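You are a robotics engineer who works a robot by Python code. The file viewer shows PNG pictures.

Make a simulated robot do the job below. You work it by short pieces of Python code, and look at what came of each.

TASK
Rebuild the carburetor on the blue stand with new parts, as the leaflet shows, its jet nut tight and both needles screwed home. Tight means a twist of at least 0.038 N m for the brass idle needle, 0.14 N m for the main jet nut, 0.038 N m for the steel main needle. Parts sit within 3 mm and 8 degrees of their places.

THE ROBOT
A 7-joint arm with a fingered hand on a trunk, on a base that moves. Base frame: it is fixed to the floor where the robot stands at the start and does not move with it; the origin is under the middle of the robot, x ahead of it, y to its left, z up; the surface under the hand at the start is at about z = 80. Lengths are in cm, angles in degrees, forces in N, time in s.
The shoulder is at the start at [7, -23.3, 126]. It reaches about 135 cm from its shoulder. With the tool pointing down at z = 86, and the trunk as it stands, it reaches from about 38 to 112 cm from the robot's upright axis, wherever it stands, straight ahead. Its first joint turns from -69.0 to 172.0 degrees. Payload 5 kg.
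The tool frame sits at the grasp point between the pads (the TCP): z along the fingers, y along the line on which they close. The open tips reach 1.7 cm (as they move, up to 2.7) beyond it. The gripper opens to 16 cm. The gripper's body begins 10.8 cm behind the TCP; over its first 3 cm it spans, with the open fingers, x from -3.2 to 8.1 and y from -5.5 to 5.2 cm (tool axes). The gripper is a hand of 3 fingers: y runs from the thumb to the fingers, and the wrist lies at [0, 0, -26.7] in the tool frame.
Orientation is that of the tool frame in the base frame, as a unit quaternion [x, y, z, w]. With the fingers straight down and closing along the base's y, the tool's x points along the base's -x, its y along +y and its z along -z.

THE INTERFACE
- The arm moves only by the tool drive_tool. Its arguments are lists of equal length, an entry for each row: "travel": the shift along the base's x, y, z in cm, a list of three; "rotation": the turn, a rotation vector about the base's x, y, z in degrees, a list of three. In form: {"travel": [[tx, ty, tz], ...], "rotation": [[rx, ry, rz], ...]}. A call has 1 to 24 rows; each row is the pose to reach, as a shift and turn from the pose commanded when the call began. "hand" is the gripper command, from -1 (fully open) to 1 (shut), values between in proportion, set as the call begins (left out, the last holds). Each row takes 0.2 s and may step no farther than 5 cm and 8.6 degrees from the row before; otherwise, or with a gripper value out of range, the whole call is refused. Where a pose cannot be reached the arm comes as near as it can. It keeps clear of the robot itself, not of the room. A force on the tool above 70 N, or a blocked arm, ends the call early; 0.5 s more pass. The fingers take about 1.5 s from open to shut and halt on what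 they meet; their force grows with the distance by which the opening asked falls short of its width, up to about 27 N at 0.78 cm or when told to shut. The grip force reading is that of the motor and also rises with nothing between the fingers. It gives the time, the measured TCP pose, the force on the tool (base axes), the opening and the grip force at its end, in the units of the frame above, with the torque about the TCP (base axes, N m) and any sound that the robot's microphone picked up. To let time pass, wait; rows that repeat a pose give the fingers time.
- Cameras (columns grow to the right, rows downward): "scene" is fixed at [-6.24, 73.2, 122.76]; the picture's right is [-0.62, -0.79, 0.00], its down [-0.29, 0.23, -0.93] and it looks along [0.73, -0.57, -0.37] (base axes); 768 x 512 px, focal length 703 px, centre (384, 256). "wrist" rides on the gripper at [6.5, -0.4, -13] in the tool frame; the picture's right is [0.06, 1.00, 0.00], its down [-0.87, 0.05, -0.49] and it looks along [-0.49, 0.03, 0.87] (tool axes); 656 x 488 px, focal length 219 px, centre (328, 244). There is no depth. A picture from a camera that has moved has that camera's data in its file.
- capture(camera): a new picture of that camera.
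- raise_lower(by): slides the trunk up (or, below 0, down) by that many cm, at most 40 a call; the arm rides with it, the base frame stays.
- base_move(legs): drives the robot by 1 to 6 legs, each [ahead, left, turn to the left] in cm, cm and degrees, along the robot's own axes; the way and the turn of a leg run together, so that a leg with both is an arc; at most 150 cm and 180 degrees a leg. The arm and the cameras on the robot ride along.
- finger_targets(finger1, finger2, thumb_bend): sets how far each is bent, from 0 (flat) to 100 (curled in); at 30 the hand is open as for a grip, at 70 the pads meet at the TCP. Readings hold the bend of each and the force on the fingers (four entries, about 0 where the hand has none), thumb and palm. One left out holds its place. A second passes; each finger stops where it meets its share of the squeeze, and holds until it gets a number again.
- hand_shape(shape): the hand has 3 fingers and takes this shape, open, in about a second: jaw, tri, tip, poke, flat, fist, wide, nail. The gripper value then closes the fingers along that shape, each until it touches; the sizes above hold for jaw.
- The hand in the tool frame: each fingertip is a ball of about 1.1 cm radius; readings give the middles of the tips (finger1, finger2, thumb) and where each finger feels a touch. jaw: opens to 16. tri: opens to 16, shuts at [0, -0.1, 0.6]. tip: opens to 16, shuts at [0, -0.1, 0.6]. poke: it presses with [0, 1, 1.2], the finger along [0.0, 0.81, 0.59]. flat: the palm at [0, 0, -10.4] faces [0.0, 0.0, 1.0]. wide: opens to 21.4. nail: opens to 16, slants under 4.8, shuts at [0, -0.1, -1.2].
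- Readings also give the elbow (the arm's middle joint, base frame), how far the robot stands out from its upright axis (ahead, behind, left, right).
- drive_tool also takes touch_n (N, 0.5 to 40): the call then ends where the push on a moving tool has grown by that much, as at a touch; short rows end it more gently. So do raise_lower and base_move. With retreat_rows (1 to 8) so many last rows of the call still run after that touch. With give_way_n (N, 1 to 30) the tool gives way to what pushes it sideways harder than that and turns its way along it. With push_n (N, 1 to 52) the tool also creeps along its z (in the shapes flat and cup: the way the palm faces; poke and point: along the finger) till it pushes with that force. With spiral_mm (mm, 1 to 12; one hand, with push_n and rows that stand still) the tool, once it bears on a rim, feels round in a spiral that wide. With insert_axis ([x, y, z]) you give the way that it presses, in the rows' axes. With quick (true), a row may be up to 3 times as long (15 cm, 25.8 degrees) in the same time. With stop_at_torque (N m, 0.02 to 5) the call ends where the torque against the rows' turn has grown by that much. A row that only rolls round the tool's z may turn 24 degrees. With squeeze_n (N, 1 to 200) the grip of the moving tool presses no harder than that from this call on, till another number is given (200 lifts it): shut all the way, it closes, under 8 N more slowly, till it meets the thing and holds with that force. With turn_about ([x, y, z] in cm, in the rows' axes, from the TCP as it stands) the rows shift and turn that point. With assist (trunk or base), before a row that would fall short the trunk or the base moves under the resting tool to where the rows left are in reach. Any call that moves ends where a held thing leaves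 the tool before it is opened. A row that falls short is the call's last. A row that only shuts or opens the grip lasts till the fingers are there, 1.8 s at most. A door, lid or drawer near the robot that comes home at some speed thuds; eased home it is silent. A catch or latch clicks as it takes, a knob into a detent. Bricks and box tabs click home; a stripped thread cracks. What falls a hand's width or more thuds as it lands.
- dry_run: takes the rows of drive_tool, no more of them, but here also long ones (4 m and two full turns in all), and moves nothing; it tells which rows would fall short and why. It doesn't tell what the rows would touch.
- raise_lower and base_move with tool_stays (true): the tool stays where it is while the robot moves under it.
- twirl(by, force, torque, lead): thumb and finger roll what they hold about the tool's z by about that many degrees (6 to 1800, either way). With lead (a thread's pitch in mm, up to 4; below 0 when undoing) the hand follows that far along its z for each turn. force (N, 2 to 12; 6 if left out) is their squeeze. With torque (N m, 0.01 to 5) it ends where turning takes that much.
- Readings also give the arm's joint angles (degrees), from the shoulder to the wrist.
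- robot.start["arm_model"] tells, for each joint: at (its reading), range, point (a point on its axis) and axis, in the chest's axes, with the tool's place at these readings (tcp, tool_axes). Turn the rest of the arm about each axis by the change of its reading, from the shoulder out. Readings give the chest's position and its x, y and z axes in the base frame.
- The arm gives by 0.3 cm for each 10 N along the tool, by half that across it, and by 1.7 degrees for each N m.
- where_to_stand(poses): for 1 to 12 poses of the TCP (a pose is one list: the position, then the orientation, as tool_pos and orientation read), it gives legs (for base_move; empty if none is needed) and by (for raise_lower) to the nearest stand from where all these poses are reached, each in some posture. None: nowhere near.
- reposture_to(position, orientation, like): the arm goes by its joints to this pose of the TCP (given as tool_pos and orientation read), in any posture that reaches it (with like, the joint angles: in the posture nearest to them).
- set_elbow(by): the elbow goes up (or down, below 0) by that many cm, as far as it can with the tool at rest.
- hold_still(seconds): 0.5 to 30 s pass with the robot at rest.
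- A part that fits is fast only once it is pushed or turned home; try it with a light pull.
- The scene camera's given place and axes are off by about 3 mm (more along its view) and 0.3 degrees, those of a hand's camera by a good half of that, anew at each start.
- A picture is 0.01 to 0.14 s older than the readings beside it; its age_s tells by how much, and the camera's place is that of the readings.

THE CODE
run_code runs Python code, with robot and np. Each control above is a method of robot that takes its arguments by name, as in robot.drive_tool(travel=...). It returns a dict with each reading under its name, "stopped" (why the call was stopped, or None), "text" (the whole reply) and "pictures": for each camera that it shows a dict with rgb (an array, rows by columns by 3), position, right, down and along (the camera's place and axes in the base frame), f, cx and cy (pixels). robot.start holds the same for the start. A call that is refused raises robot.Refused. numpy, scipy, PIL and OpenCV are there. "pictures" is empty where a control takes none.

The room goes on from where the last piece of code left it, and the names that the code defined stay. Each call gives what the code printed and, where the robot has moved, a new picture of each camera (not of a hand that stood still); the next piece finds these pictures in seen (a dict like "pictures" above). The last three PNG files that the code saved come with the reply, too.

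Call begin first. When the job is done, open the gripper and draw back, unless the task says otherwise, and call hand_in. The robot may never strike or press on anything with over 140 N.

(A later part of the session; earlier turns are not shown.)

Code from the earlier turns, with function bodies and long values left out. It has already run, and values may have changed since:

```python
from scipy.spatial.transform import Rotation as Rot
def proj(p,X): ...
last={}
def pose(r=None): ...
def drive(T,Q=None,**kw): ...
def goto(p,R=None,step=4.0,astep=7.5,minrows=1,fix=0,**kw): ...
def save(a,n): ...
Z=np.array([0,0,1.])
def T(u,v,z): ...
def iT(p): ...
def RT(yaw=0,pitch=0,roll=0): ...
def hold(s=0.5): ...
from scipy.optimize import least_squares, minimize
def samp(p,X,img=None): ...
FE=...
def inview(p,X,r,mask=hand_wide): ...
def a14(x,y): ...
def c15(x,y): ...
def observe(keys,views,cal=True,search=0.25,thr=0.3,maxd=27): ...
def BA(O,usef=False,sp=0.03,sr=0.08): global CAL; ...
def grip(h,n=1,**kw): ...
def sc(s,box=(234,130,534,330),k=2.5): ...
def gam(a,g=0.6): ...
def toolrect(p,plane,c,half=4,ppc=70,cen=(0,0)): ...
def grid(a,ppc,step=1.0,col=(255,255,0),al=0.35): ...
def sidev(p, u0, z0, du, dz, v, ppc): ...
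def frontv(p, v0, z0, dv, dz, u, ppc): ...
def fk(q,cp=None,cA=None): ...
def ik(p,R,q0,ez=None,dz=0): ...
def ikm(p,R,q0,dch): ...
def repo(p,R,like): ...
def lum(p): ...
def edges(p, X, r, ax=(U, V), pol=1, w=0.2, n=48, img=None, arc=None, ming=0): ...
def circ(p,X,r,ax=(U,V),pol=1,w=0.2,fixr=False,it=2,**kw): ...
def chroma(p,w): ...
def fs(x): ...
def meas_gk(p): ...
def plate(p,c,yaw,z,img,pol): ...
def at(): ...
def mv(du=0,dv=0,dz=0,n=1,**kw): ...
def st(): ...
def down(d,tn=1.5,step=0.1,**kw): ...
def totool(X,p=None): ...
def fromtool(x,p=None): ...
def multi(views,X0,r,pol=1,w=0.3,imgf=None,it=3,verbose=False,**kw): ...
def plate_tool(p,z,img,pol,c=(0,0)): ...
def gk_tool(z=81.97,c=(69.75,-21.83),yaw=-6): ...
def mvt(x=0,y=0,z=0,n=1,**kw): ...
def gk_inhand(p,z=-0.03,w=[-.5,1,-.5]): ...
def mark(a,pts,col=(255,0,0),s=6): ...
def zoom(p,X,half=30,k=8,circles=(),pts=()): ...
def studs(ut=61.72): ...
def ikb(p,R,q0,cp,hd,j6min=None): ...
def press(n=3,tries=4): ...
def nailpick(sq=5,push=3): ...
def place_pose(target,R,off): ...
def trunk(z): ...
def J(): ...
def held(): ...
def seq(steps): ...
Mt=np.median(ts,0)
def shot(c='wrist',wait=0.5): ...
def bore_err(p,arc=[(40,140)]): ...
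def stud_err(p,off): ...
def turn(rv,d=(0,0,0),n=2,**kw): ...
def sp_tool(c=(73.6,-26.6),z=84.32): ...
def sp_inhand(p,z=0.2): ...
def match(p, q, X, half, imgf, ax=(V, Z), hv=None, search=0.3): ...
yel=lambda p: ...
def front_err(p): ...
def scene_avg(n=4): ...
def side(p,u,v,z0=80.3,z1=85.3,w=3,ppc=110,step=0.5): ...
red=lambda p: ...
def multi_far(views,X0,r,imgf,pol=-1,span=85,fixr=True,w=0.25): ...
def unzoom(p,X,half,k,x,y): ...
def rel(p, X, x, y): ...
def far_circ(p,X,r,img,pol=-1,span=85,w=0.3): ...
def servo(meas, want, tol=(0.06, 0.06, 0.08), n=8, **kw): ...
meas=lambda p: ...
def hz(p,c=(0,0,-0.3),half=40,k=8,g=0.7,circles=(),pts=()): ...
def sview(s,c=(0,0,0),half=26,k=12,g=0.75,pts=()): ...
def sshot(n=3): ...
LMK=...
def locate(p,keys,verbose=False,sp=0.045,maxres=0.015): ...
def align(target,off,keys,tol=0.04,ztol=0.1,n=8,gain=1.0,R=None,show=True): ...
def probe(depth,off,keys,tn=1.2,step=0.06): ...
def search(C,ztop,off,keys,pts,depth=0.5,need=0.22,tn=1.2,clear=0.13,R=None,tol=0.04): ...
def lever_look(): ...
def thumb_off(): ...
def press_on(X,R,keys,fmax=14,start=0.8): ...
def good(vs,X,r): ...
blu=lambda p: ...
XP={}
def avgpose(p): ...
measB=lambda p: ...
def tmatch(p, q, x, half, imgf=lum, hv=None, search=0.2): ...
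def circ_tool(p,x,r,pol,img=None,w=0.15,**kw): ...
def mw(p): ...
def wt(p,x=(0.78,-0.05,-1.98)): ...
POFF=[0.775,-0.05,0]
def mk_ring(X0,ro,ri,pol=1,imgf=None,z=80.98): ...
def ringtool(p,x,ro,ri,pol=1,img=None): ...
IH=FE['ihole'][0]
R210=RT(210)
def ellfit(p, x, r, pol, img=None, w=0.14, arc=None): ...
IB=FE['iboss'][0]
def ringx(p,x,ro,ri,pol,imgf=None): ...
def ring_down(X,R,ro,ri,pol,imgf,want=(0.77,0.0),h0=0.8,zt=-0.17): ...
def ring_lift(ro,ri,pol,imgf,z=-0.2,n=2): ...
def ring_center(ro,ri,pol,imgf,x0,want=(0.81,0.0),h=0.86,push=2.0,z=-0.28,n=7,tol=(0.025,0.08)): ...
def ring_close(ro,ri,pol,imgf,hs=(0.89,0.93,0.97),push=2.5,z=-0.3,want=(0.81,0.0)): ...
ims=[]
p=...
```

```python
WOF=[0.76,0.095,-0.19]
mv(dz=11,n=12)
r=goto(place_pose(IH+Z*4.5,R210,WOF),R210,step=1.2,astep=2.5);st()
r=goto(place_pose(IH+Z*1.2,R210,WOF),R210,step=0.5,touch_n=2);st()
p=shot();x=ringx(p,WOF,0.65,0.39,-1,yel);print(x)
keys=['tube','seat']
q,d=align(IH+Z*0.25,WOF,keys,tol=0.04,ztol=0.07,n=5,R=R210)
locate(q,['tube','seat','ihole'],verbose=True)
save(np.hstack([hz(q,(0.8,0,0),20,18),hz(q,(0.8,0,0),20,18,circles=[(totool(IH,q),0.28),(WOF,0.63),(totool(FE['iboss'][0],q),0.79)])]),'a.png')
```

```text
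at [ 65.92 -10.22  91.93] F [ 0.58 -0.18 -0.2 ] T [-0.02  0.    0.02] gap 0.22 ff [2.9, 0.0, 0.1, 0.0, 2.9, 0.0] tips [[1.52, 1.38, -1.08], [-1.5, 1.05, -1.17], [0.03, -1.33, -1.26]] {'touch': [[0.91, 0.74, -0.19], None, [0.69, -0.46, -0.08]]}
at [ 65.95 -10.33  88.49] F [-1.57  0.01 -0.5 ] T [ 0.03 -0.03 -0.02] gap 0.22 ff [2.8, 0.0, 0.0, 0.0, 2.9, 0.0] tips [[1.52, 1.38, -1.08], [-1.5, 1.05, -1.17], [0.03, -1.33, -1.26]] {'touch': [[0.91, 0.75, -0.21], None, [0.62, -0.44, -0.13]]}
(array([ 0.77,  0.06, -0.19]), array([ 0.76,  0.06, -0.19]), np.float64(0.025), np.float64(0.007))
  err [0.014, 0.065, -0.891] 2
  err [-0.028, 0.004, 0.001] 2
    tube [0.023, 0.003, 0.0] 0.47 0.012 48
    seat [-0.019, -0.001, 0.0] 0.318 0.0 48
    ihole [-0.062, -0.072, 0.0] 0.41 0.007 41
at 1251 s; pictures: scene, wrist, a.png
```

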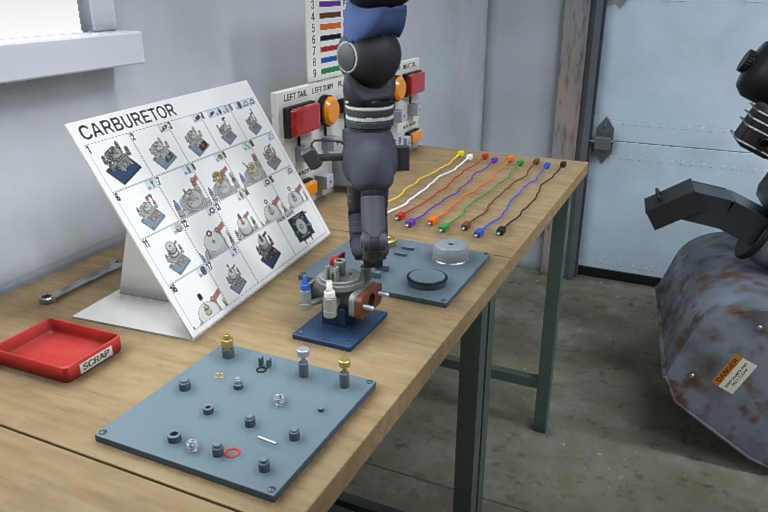

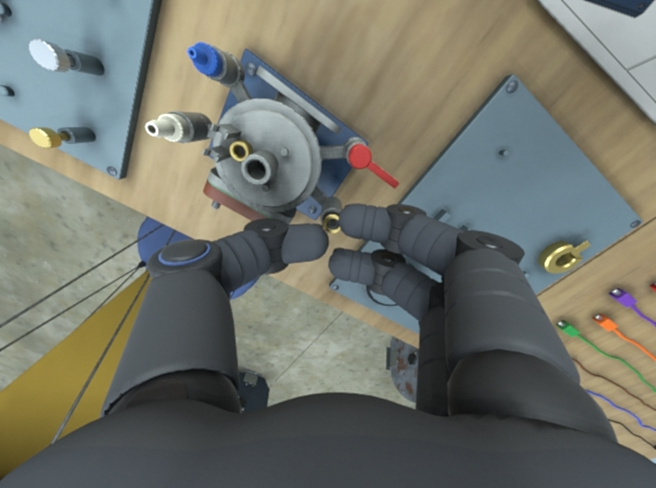

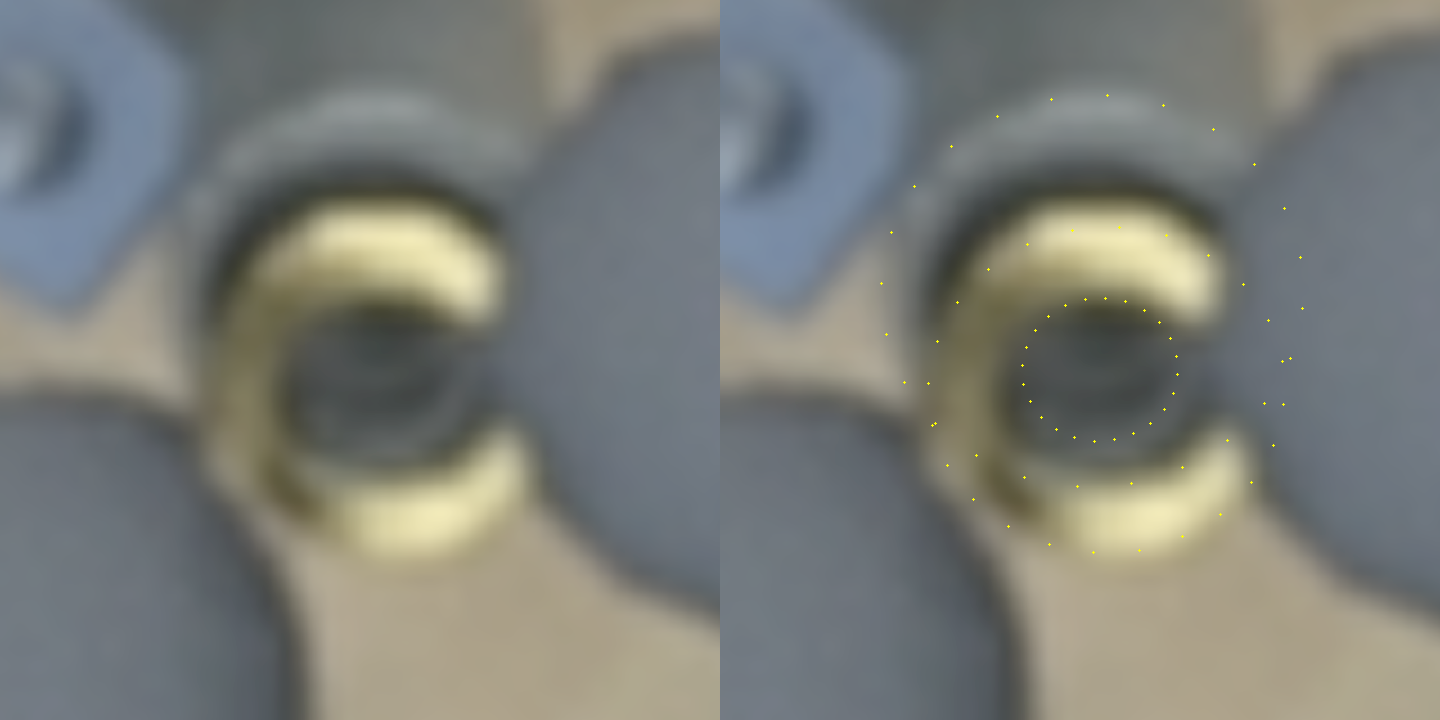

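```python
WOF=[0.77,0.07,-0.19]
ims=[]
for k in range(2):
    q,X=probe(0.3,WOF,keys,tn=1.0,step=0.05);st()
    ims.append(hz(q,(0.8,0,0),20,18,circles=[(totool(IH,q),0.28),(WOF,0.63)]))
    if last['mean force'][2]>0.8: break
save(np.hstack(ims),'a.png')
```

```text
probe free [66.571, -10.011, 87.476] F [-0.07 -0.44 -0.14] ff [2.8, 0.0, 0.0, 0.0, 2.8, 0.1]
at [ 65.89 -10.34  87.26] F [-0.07 -0.44 -0.14] T [ 0.02 -0.02  0.01] gap 0.22 ff [2.8, 0.0, 0.0, 0.0, 2.8, 0.1] tips [[1.52, 1.38, -1.08], [-1.5, 1.05, -1.17], [0.03, -1.33, -1.26]] {'touch': [[0.85, 0.7, -0.26], None, [0.71, -0.51, -0.15]]}
probe TOUCH [66.69, -10.029, 87.278] F [-0.54  0.04  0.58] ff [2.9, 0.1, 0.0, 0.0, 3.1, 0.0]
at [ 65.98 -10.5   87.08] F [-0.54  0.04  0.58] T [-0.   -0.01  0.  ] gap 0.22 ff [2.9, 0.1, 0.0, 0.0, 3.1, 0.0] tips [[1.52, 1.38, -1.08], [-1.5, 1.05, -1.17], [0.03, -1.33, -1.26]] {'touch': [[0.86, 0.65, -0.29], None, [0.68, -0.52, -0.23]]}
at 1256 s; pictures: scene, wrist, a.png
```

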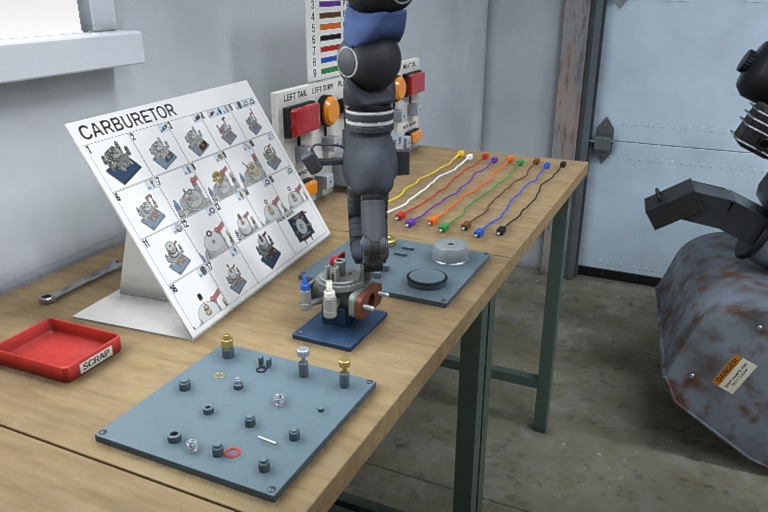

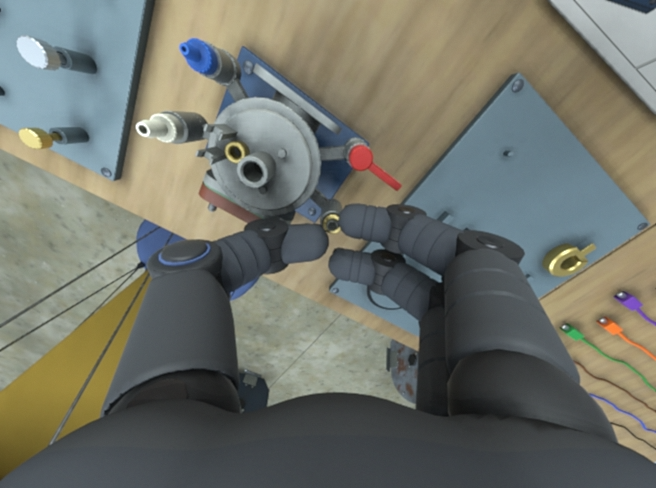

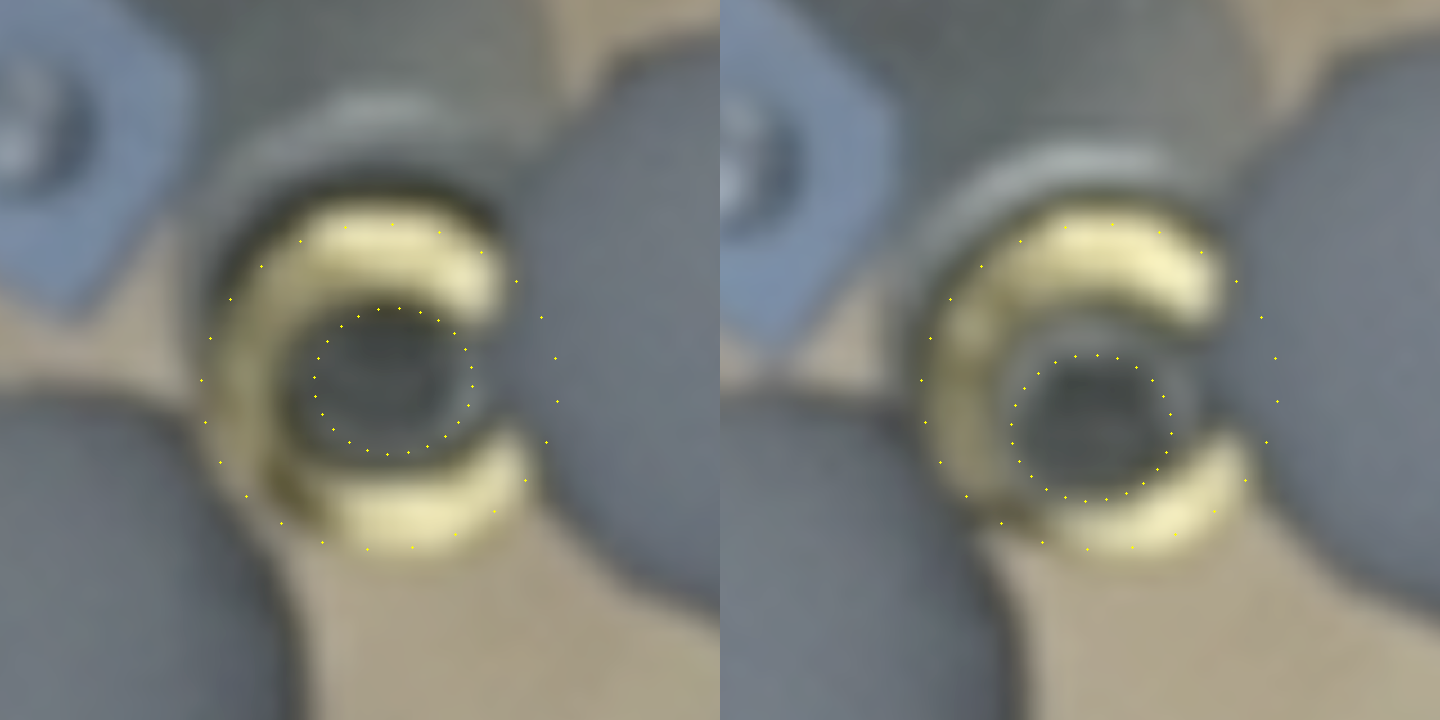

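```python
mvt(x=-0.03)
q,X=probe(0.12,WOF,keys,tn=1.0,step=0.04);st()
grip(0.85,n=3);st()
mv(dz=2.5,n=6)
q=locate(shot(),['tube','seat','ihole']);s=sshot()
save(np.hstack([gam(zoom(q,IB+Z*0.3,20,14,circles=[(IB+Z*0.3,0.63)]),.7),gam(zoom(s,IB+Z*0.3,20,14),0.7)]),'a.png')
save(np.hstack([gam(zoom(s,T(67.9,25.15,81.4),14,20),0.9),gam(zoom(s,T(64.55,14.75,81.4),14,20),0.9)]),'b.png')
```

```text
probe TOUCH [66.66, -10.066, 87.269] F [-0.08  0.94  1.65] ff [2.9, 0.1, 0.1, 0.1, 3.7, 0.0]
at [ 65.95 -10.53  87.07] F [-0.08  0.94  1.65] T [-0.02 -0.02  0.04] gap 0.22 ff [2.9, 0.1, 0.1, 0.1, 3.7, 0.0] tips [[1.52, 1.38, -1.08], [-1.5, 1.05, -1.17], [0.03, -1.33, -1.26]] {'touch': [[0.9, 0.64, -0.21], None, [0.69, -0.53, -0.24]]}
at [ 65.97 -10.47  87.09] F [0.08 0.34 0.36] T [ 0.    0.   -0.02] gap 1.16 ff [0.1, 0.0, 0.0, 0.1, 0.0, 0.0] tips [[1.54, 1.64, -1.1], [-1.51, 1.66, -1.2], [0.02, -1.81, -1.27]]
at 1262 s; pictures: scene, wrist, a.png, b.png
```

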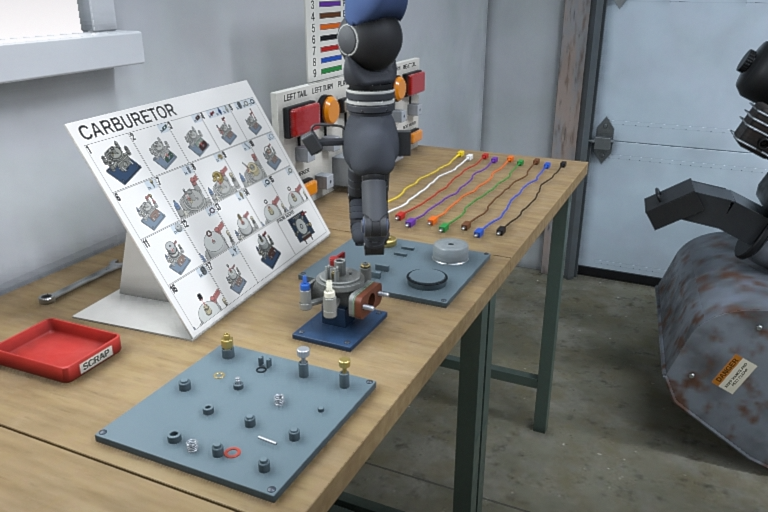

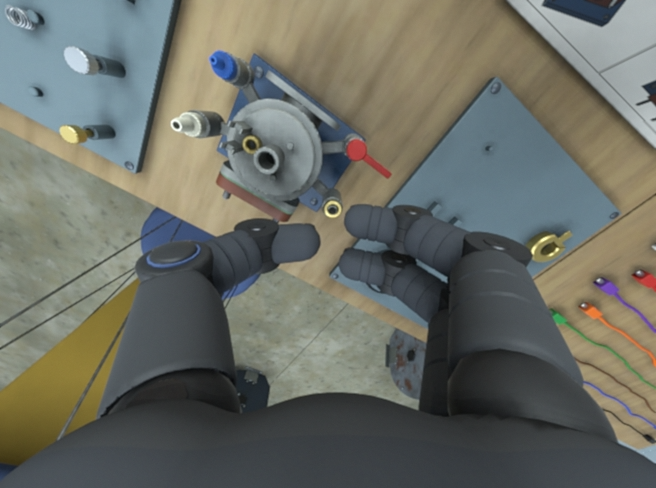

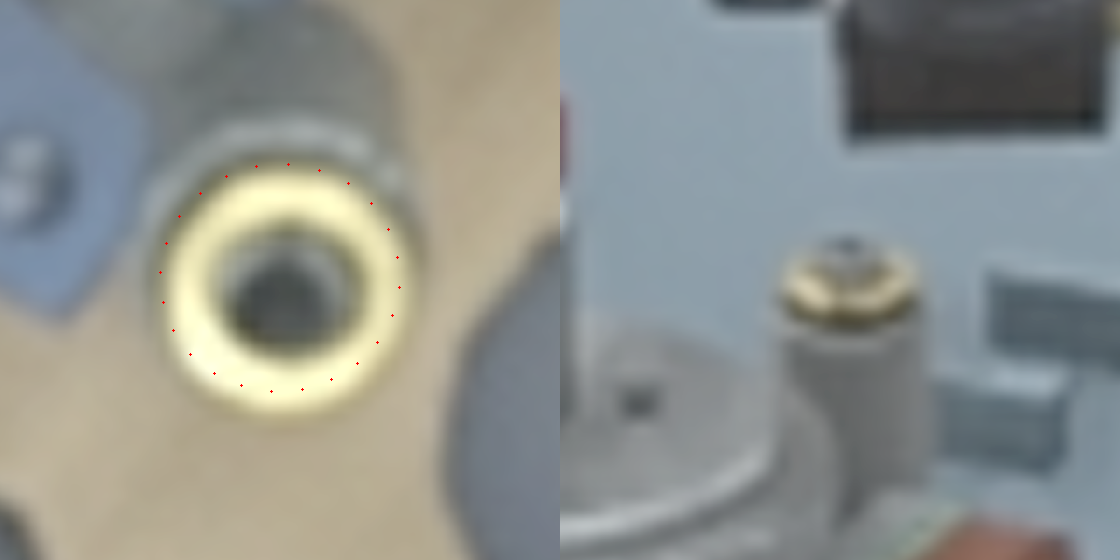

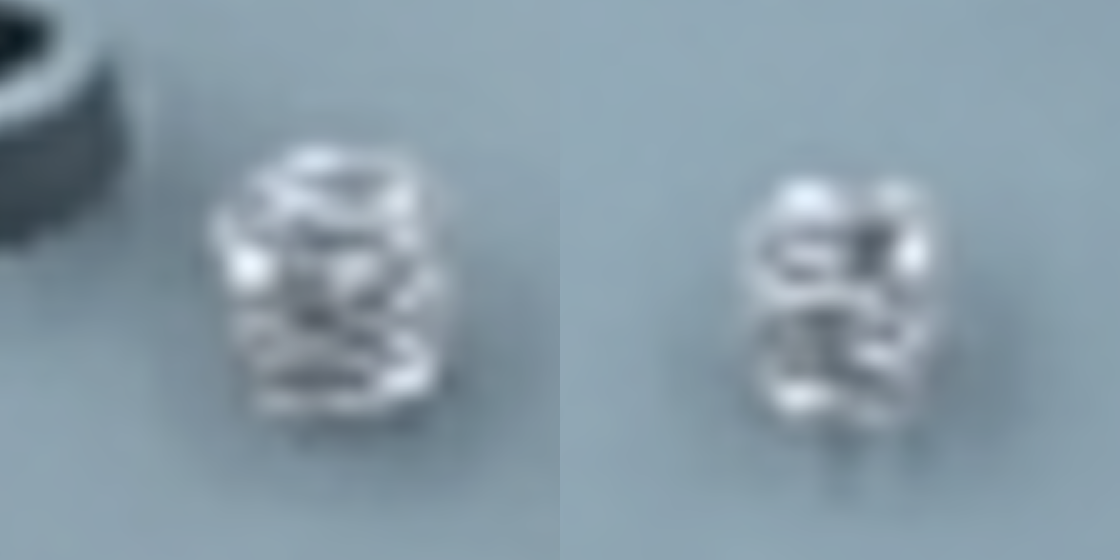

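```python
S1=T(67.9,25.15,81.9);S2=T(64.55,14.75,81.9);R240=RT(240)
mv(dz=4,n=3);grip(0.75,n=1)
SPV=[]
goto(place_pose(S2+Z*11,R240,POFF),R240,step=3)
for tgt in [S2+Z*4+T(0,-5,0)+Z*1,S2+Z*4, T(66.5,19,86),S1+Z*4+T(-3,-5,0),S1+Z*3.5]:
    goto(place_pose(tgt,R240,POFF),R240,step=2);SPV.append(avgpose(shot()))
save(np.vstack([np.hstack([zoom(p,S-Z*0.5,18,9) for p in SPV]) for S in (S1,S2)]),'a.png')
```

```text
at 1273 s; pictures: scene, wrist, a.png
```

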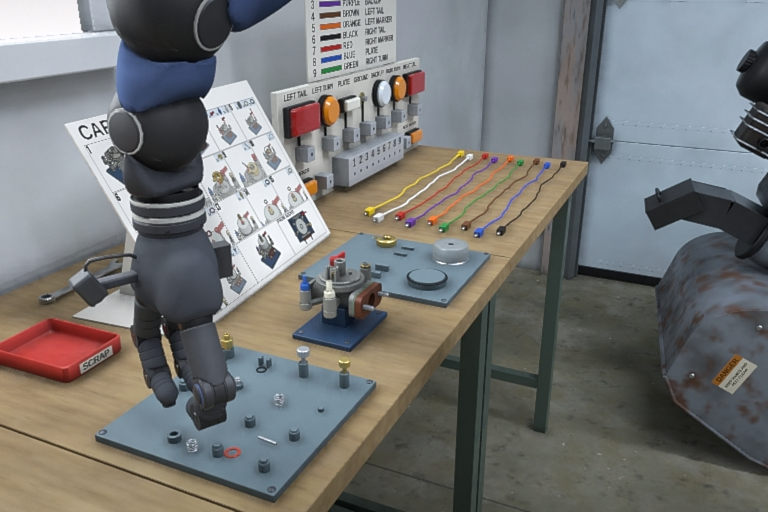

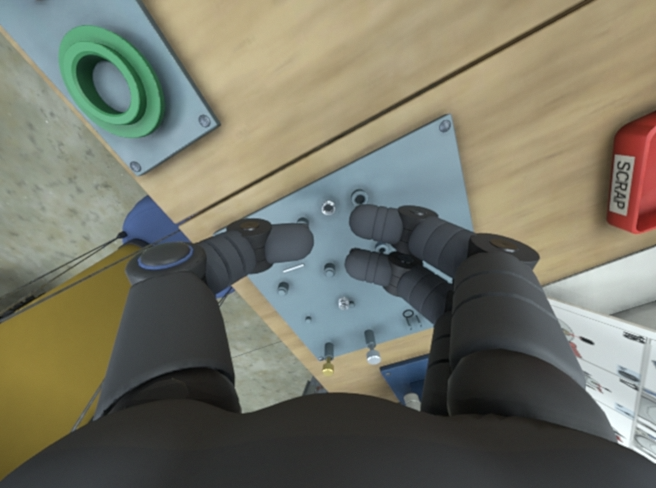

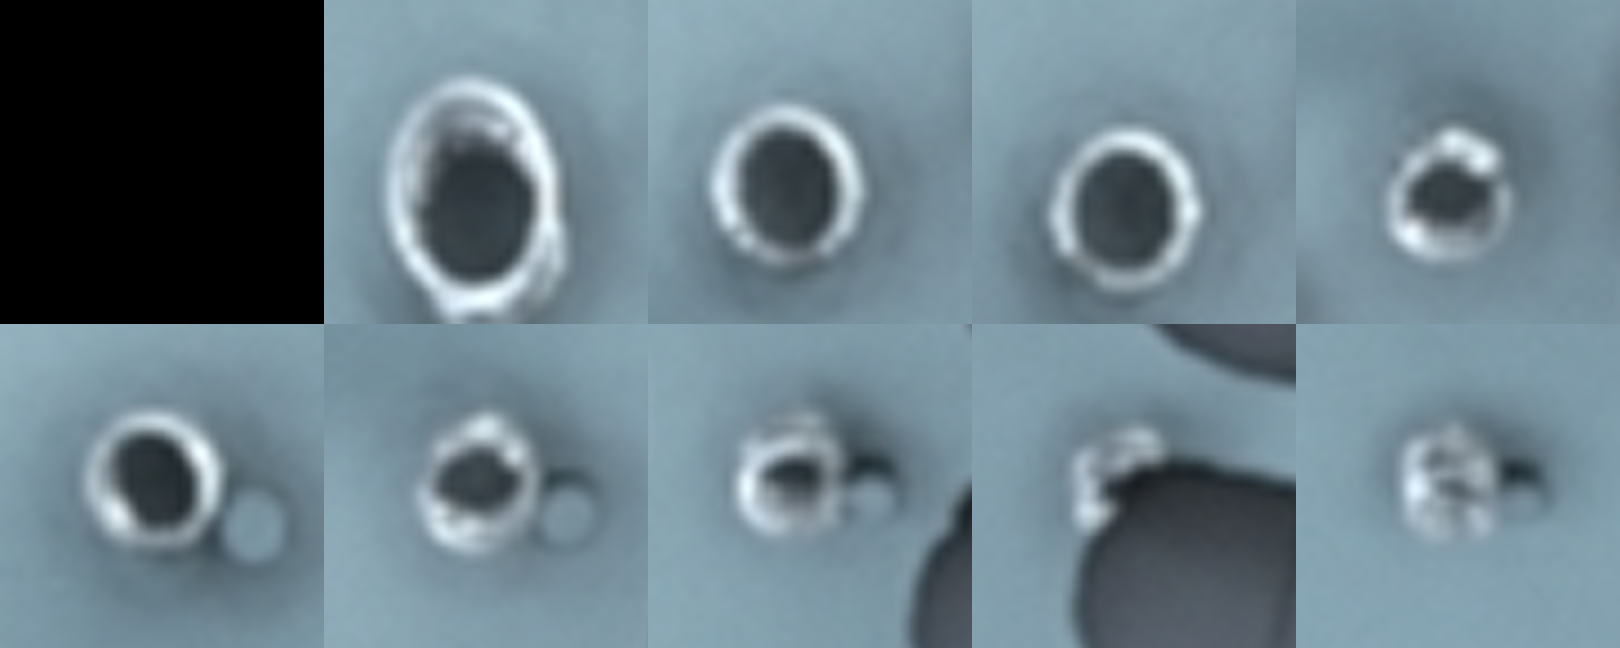

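```python
for nm,S,ks in [('s1',S1,[2,3,4]),('s2',S2,[0,1])]:
    for k in ks:
        p=SPV[k]
        X,r,res,n=circ(p,S-Z*0.5+(T(0,-0.25,0) if nm=='s1' else 0),0.55,pol=-1,w=0.25,it=4)
        X2,r2,res2,n=circ(p,X,0.4,pol=1,w=0.15,it=4)
        print(nm,k,iT(X),round(r,3),round(res,3),iT(X2),round(r2,3),round(res2,3),'cam',iT(p['position']))
s=sshot()
save(np.hstack([gam(zoom(s,T(67.85,24.95,81.4),14,20,circles=[(T(67.85,24.95,80.88),.55),(T(67.85,24.95,81.93),.55)]),0.9),gam(zoom(s,T(64.55,14.75,81.4),14,20,circles=[(T(64.55,14.75,80.88),.55),(T(64.55,14.75,81.93),.55)]),0.9)]),'b.png')
```

```text
s1 2 [67.66 25.07 81.4 ] 0.551 0.012 [67.67 25.07 81.4 ] 0.401 0.007 cam [68.79 24.18 99.  ]
s1 3 [67.7  24.88 81.4 ] 0.551 0.003 [67.69 24.88 81.4 ] 0.406 0.003 cam [67.36 25.12 98.92]
s1 4 [67.66 24.83 81.4 ] 0.566 0.011 [67.66 24.81 81.4 ] 0.398 0.013 cam [70.49 30.37 98.3 ]
s2 0 [64.5  14.81 81.4 ] 0.545 0.013 [64.52 14.81 81.4 ] 0.367 0.015 cam [67.04 14.8  99.97]
s2 1 [64.47 14.74 81.4 ] 0.578 0.022 [64.5  14.82 81.4 ] 0.331 0.018 cam [67.01 19.87 98.9 ]
at 1274 s; pictures: scene, wrist, b.png
```

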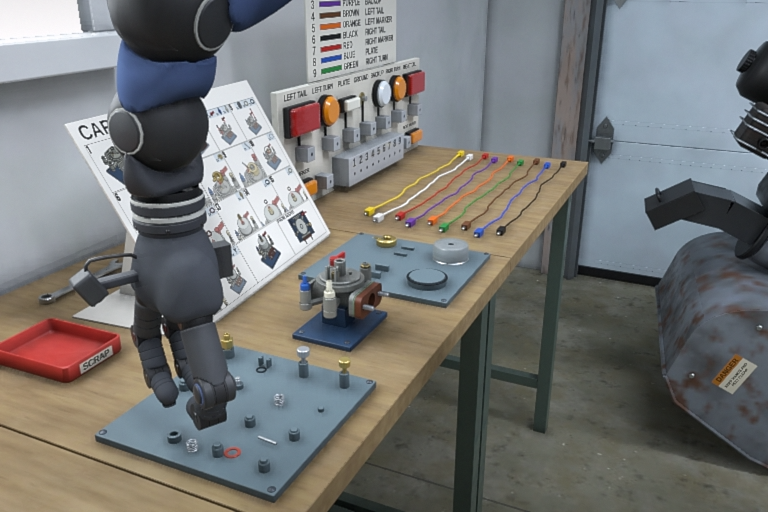

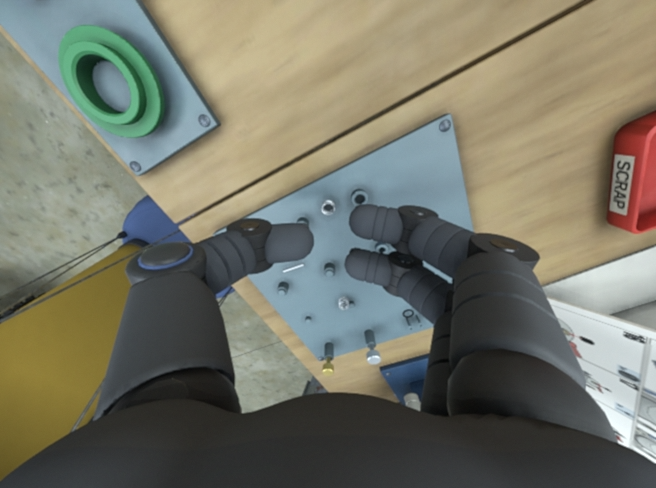

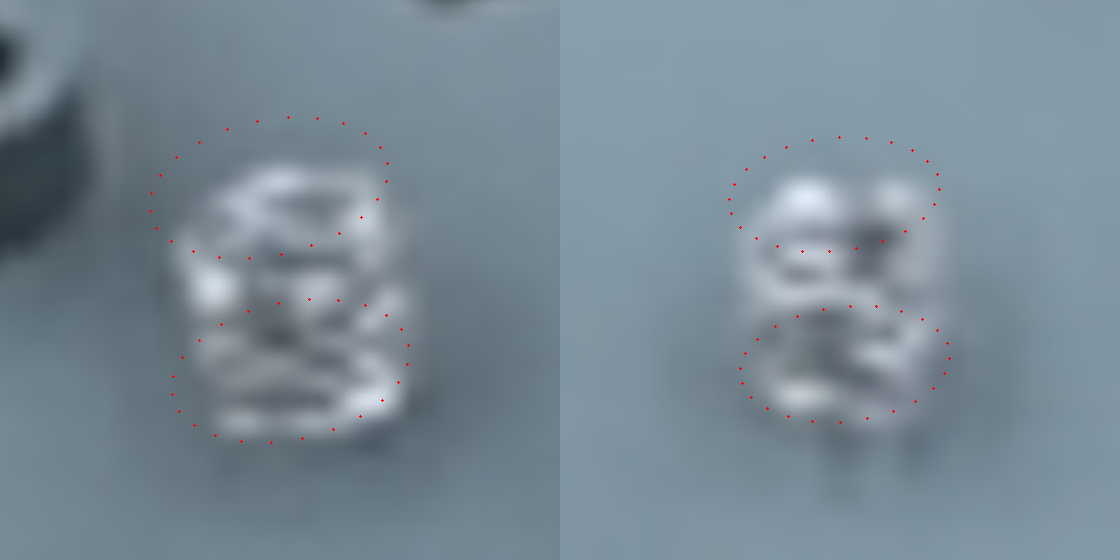

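```python
def camat(X,R,z):  # TCP so that the wrist camera is straight above X, TCP at height z
    c=R.apply(Mt);t=np.array(X)-c;t[2]=z;return t
goto(camat(S2,R240,88),R240,step=2);SPV.append(avgpose(shot()))
goto(camat(S2+T(0.3,0.3,0),R240,87.3),R240,step=2);SPV.append(avgpose(shot()))
TL={}
TL['bh']=multi(SPV,T(70.24,19.29,81.74),0.3,pol=1,w=0.2)
TL['wh']=multi(SPV[1:5],T(70.22,24.45,81.8),0.4,pol=1,w=0.2)
TL['rw']=multi(SPV[1:4]+SPV[5:],T(63.92,23.77,80.98),0.5,pol=1,w=0.2,imgf=red)
TL['fn']=multi(SPV[:2]+SPV[5:],XP['fn'],0.25,pol=-1,w=0.12)
save(np.hstack([zoom(p,S2-Z*0.5,18,16) for p in SPV[5:]]),'a.png')
```

```text
[70.22 19.28 81.56] r 0.276 n 7 res px 1.9
[70.23 24.48 81.75] r 0.391 n 4 res px 2.1
[63.99 23.73 80.85] r 0.461 n 5 res px 2.7
[70.19 14.14 82.28] r 0.251 n 4 res px 2.2
at 1278 s; pictures: scene, wrist, a.png
```

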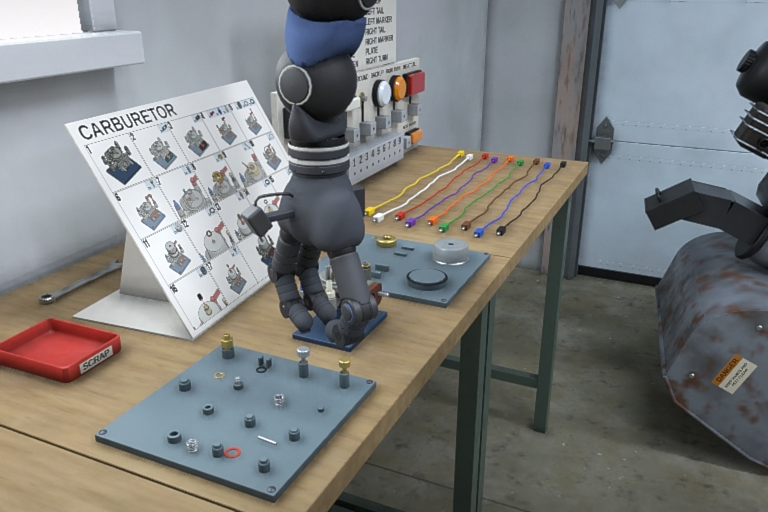

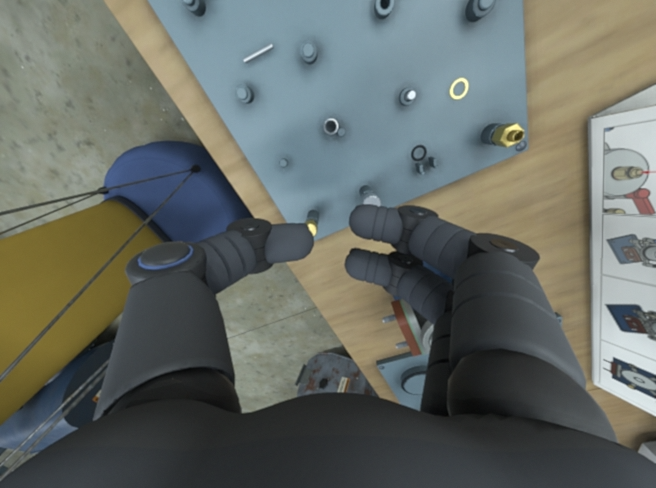

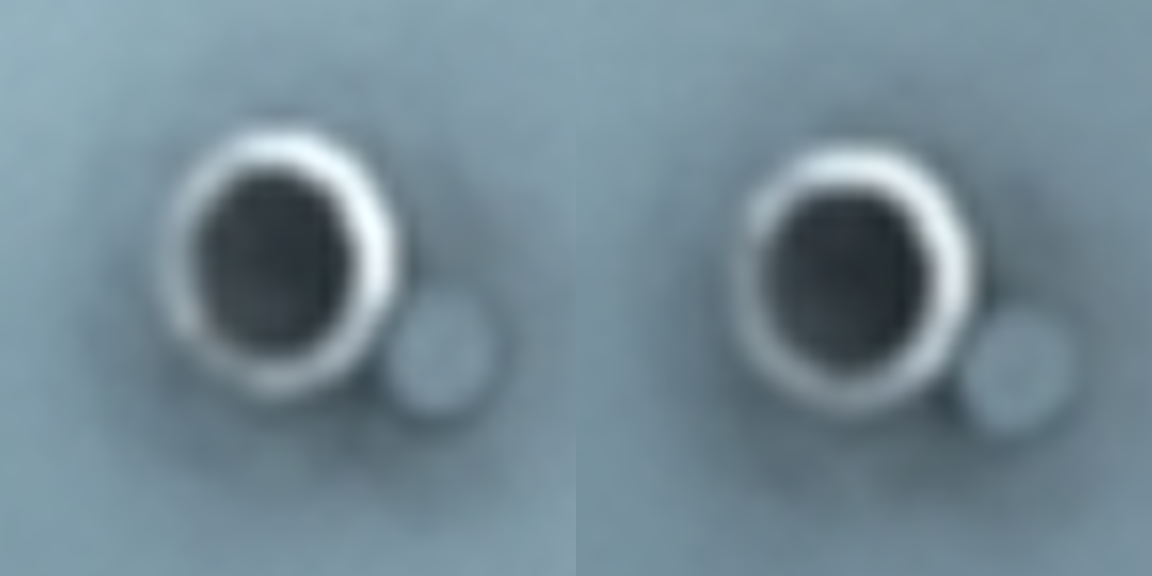

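```python
def BA(views,L,sp=0.05,sr=0.08,fixz={}):
    # L: name->(X,r,pol,imgf,[views]) ; returns refined points
    names=list(L);obs=[]
    for j,k in enumerate(names):
        X,r,pol,imgf=L[k][:4]
        for i,p in enumerate(views):
            if len(L[k])>4 and i not in L[k][4]: continue
            uv=proj(p,X)
            if not(15<uv[0]<640 and 15<uv[1]<380): continue
            Xi,rr,res,n=circ(p,X,r,pol=pol,w=0.2,it=3,img=None if imgf is None else imgf(p))
            if res<0.02 and abs(rr-r)<0.05: obs.append((i,j,proj(p,Xi)))
    nv=len(views)
    def cam(i,x):
        p=views[i];q=dict(p);d=x[3*len(names)+6*i:][:6];Rr=Rot.from_rotvec(np.radians(d[3:]))
        q['position']=p['position']+d[:3]
        for k in ('right','down','along'): q[k]=Rr.apply(p[k])
        return q
    def f(x):
        cs=[cam(i,x) for i in range(nv)]
        r=[(proj(cs[i],x[3*j:3*j+3])-uv)/0.15 for i,j,uv in obs]
        d=x[3*len(names):].reshape(-1,6)
        return np.r_[np.ravel(r),d[:,:3].ravel()/sp,d[:,3:].ravel()/sr,[(x[3*j+2]-L[k][0][2])/(0.01 if k in fixz else 0.3) for j,k in enumerate(names)]]
    x0=np.r_[np.ravel([L[k][0] for k in names]),np.zeros(6*nv)]
    s=least_squares(f,x0,loss='soft_l1');res=f(s.x)[:2*len(obs)]*0.15
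    print('obs',len(obs),'rms px',res.std().round(2),'max',np.abs(res).max().round(2),'rot',np.abs(s.x[3*len(names):].reshape(-1,6)[:,3:]).max().round(2))
    out={k:s.x[3*j:3*j+3] for j,k in enumerate(names)}
    for j,k in enumerate(names): print('  ',k,iT(out[k]).round(3).tolist(),sum(o[1]==j for o in obs))
    return out
L={'bh':(T(70.22,19.28,81.7),0.276,1,None),'wh':(T(70.23,24.48,81.78),0.39,1,None),'rw':(T(63.99,23.73,80.98),0.46,1,red),'fn':(T(70.2,14.12,82.2),0.25,-1,None),
   'w2':(T(73.7,12.94,80.98),0.39,1,yel),'o2':(T(70.03,9.97,80.98),0.42,-1,None),
   's1':(T(67.68,24.95,81.35),0.4,1,None,[2,3]),'s2':(T(64.5,14.8,81.35),0.39,1,None,[5,6])}
TLM=BA(SPV,L,fixz={'s1':1,'s2':1})
```

```text
obs 29 rms px 0.18 max 1.06 rot 0.1
   bh [70.266, 19.318, 81.552] 5
   wh [70.259, 24.524, 81.639] 3
   rw [63.935, 23.789, 80.896] 3
   fn [70.258, 14.136, 82.18] 4
   w2 [73.743, 12.962, 81.007] 4
   o2 [70.086, 10.0, 81.013] 6
   s1 [67.706, 24.966, 81.351] 2
   s2 [64.51, 14.826, 81.35] 2
at 1278 s; pictures: none, as the robot has not moved
```

```python
for k in L:
    FE[k]=(TLM[k],L[k][1]);LMK[k]=(L[k][1],L[k][2],{'imgf':L[k][3]} if L[k][3] else {})
def locate(p,keys,verbose=False,sp=0.045,maxres=0.015):
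    ob=[]
    for k in keys:
        r,pol=LMK[k][:2];X=FE[k][0];kw=dict(LMK[k][2]) if len(LMK[k])>2 else {}
        if 'imgf' in kw: kw['img']=kw.pop('imgf')(p)
        uv=proj(p,X)
        if not(12<uv[0]<644 and 12<uv[1]<400): continue
        Xi,rr,res,n=circ(p,X,r,pol=pol,w=0.22,it=3,**kw)
        if verbose: print('   ',k,iT(Xi-X).round(3).tolist(),round(rr,3),round(res,3),n)
        if res<maxres and abs(rr-r)<0.05 and np.linalg.norm(Xi-X)<0.3: ob.append((X,proj(p,Xi)))
    prior=(pose()[0]-p['tool'][0])/2
    def f(d):
        q=dict(p);q['position']=p['position']+d
        return np.r_[np.ravel([(proj(q,X)-uv)/0.25 for X,uv in ob]),(d-prior)/sp]
    d=least_squares(f,np.zeros(3),loss='soft_l1').x
    q=dict(p);q['position']=p['position']+d;q['tool']=(p['tool'][0]+d,p['tool'][1]);q['nlm']=len(ob)
    return q
SP2=TLM['s2']*[1,1,0]+Z*81.45;SOFF=[0.775,0.0,-0.18]
tk=['bh','wh','rw','fn','w2']
goto(place_pose(SP2+Z*5,R240,SOFF),R240,step=2);grip(0.85,n=1)
goto(place_pose(SP2+Z*1.0,R240,SOFF),R240,step=1,touch_n=2)
q,d=align(SP2+Z*0.6,SOFF,tk,tol=0.05,ztol=0.1,n=4,R=R240)
q,d=align(SP2,SOFF,tk,tol=0.03,ztol=0.06,n=7,R=R240);st()
locate(q,tk,verbose=True)
cs=[(totool(SP2*[1,1,0]+Z*z,q),0.55) for z in (80.9,81.72)]
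save(np.hstack([hz(q,(0.8,0,0),22,16),hz(q,(0.8,0,0),22,16,circles=cs)]),'a.png')
```

```text
err [0.042, -0.023, -0.387] 4
  err [-0.004, -0.063, 0.036] 4
  err [0.031, -0.025, 0.062] 4
  err [0.035, -0.031, -0.529] 4
  err [0.021, 0.028, -0.042] 4
  err [-0.024, 0.019, -0.013] 4
  err [0.013, 0.058, 0.017] 4
  err [0.011, -0.042, -0.059] 3
  err [-0.01, 0.041, 0.033] 4
  err [-0.007, 0.037, 0.027] 4
at [64.14 14.25 81.21] F [-0.05  0.24  0.16] T [-0.02  0.01  0.  ] gap 1.22 ff [0.0, 0.1, 0.1, 0.0, 0.1, 0.0] tips [[1.54, 1.62, -1.27], [-1.53, 1.71, -1.06], [0.03, -1.76, -1.23]] 
    bh [0.007, -0.004, 0.0] 0.296 0.002 48
    rw [0.01, 0.004, 0.0] 0.466 0.0 48
    fn [-0.011, 0.002, 0.0] 0.259 0.011 48
    w2 [-0.009, 0.0, 0.0] 0.402 0.002 48
at 1291 s; pictures: scene, wrist, a.png
```

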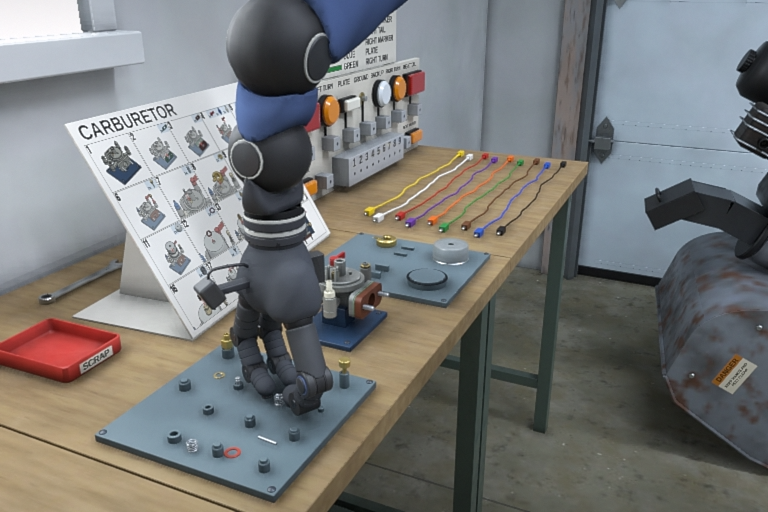

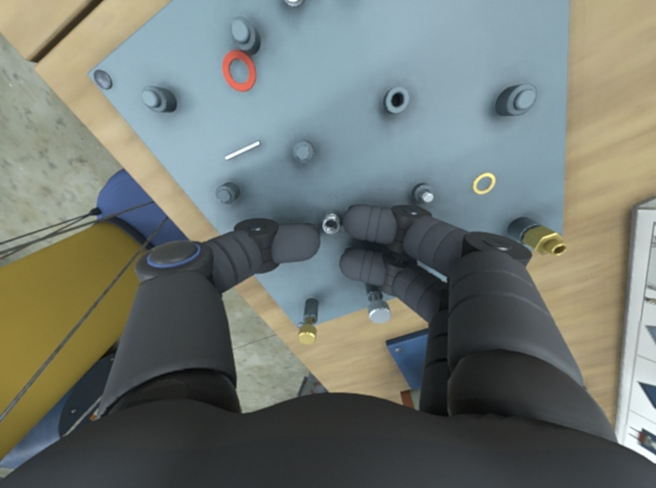

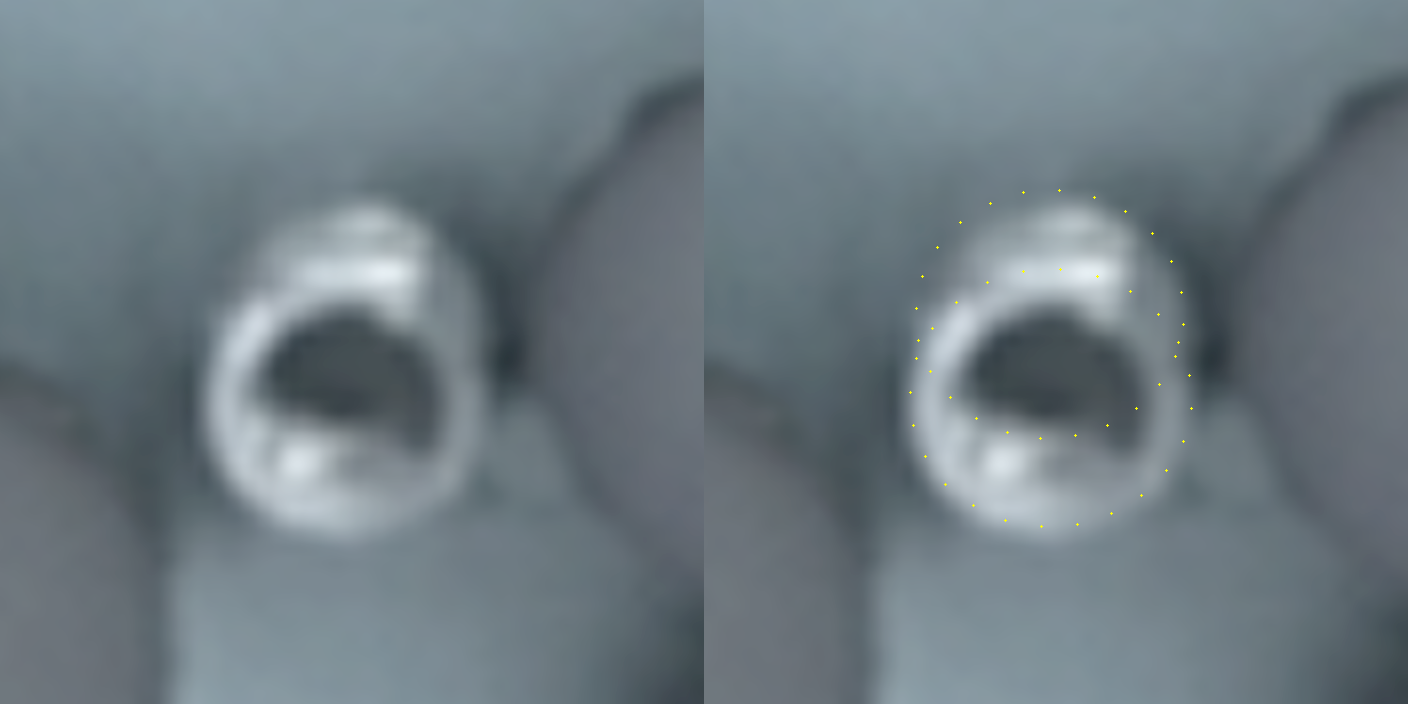

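```python
def fineclose(hs,sq=3,fmin=0.9,show=None):
    ims=[]
    for h in hs:
        grip(h,n=2,squeeze_n=sq);p=shot();print(h,end=' ');st()
        ims.append(hz(p,(0.8,0,-0.3),20,8) if show is None else show(p))
        ff=last['finger forces']
        if ff[0]>fmin and ff[4]>fmin: break
    return ims
ims=fineclose([0.9,0.94,0.95,0.96,0.97,0.98])
save(np.hstack(ims),'a.png')
```

```text
0.9 at [64.14 14.25 81.21] F [ 0.2  -0.08 -0.22] T [-0.   -0.01  0.  ] gap 0.89 ff [0.0, 0.0, 0.1, 0.0, 0.0, 0.0] tips [[1.41, 1.34, -1.22], [-1.55, 1.4, -1.22], [0.0, -1.65, -1.35]] 
0.94 at [64.14 14.25 81.21] F [-0.08 -0.02 -0.36] T [-0.01  0.03 -0.01] gap 0.53 ff [0.1, 0.0, 0.1, 0.0, 0.0, 0.1] tips [[1.52, 1.26, -1.22], [-1.42, 1.3, -1.21], [0.02, -1.39, -1.38]] 
0.95 at [64.14 14.25 81.21] F [0.   0.02 0.31] T [0.03 0.03 0.  ] gap 0.53 ff [0.1, 0.1, 0.0, 0.0, 0.0, 0.0] tips [[1.52, 1.26, -1.22], [-1.42, 1.3, -1.21], [0.02, -1.39, -1.38]] 
0.96 at [64.14 14.25 81.21] F [0.15 0.42 0.18] T [-0.   -0.01 -0.03] gap 0.36 ff [0.0, 0.1, 0.1, 0.1, 0.1, 0.0] tips [[1.48, 1.19, -1.22], [-1.48, 1.2, -1.2], [-0.01, -1.39, -1.3]] 
0.97 at [64.19 14.33 81.19] F [-0.01  0.17  0.12] T [0.01 0.   0.02] gap 0.02 ff [4.2, 0.0, 0.1, 0.1, 4.1, 0.0] tips [[1.46, 1.31, -1.15], [-1.48, 0.72, -1.33], [0.07, -1.26, -1.24]] {'touch': [[0.85, 0.52, -0.14], None, [0.69, -0.44, -0.08]]}
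at 1298 s; pictures: scene, wrist, a.png
```

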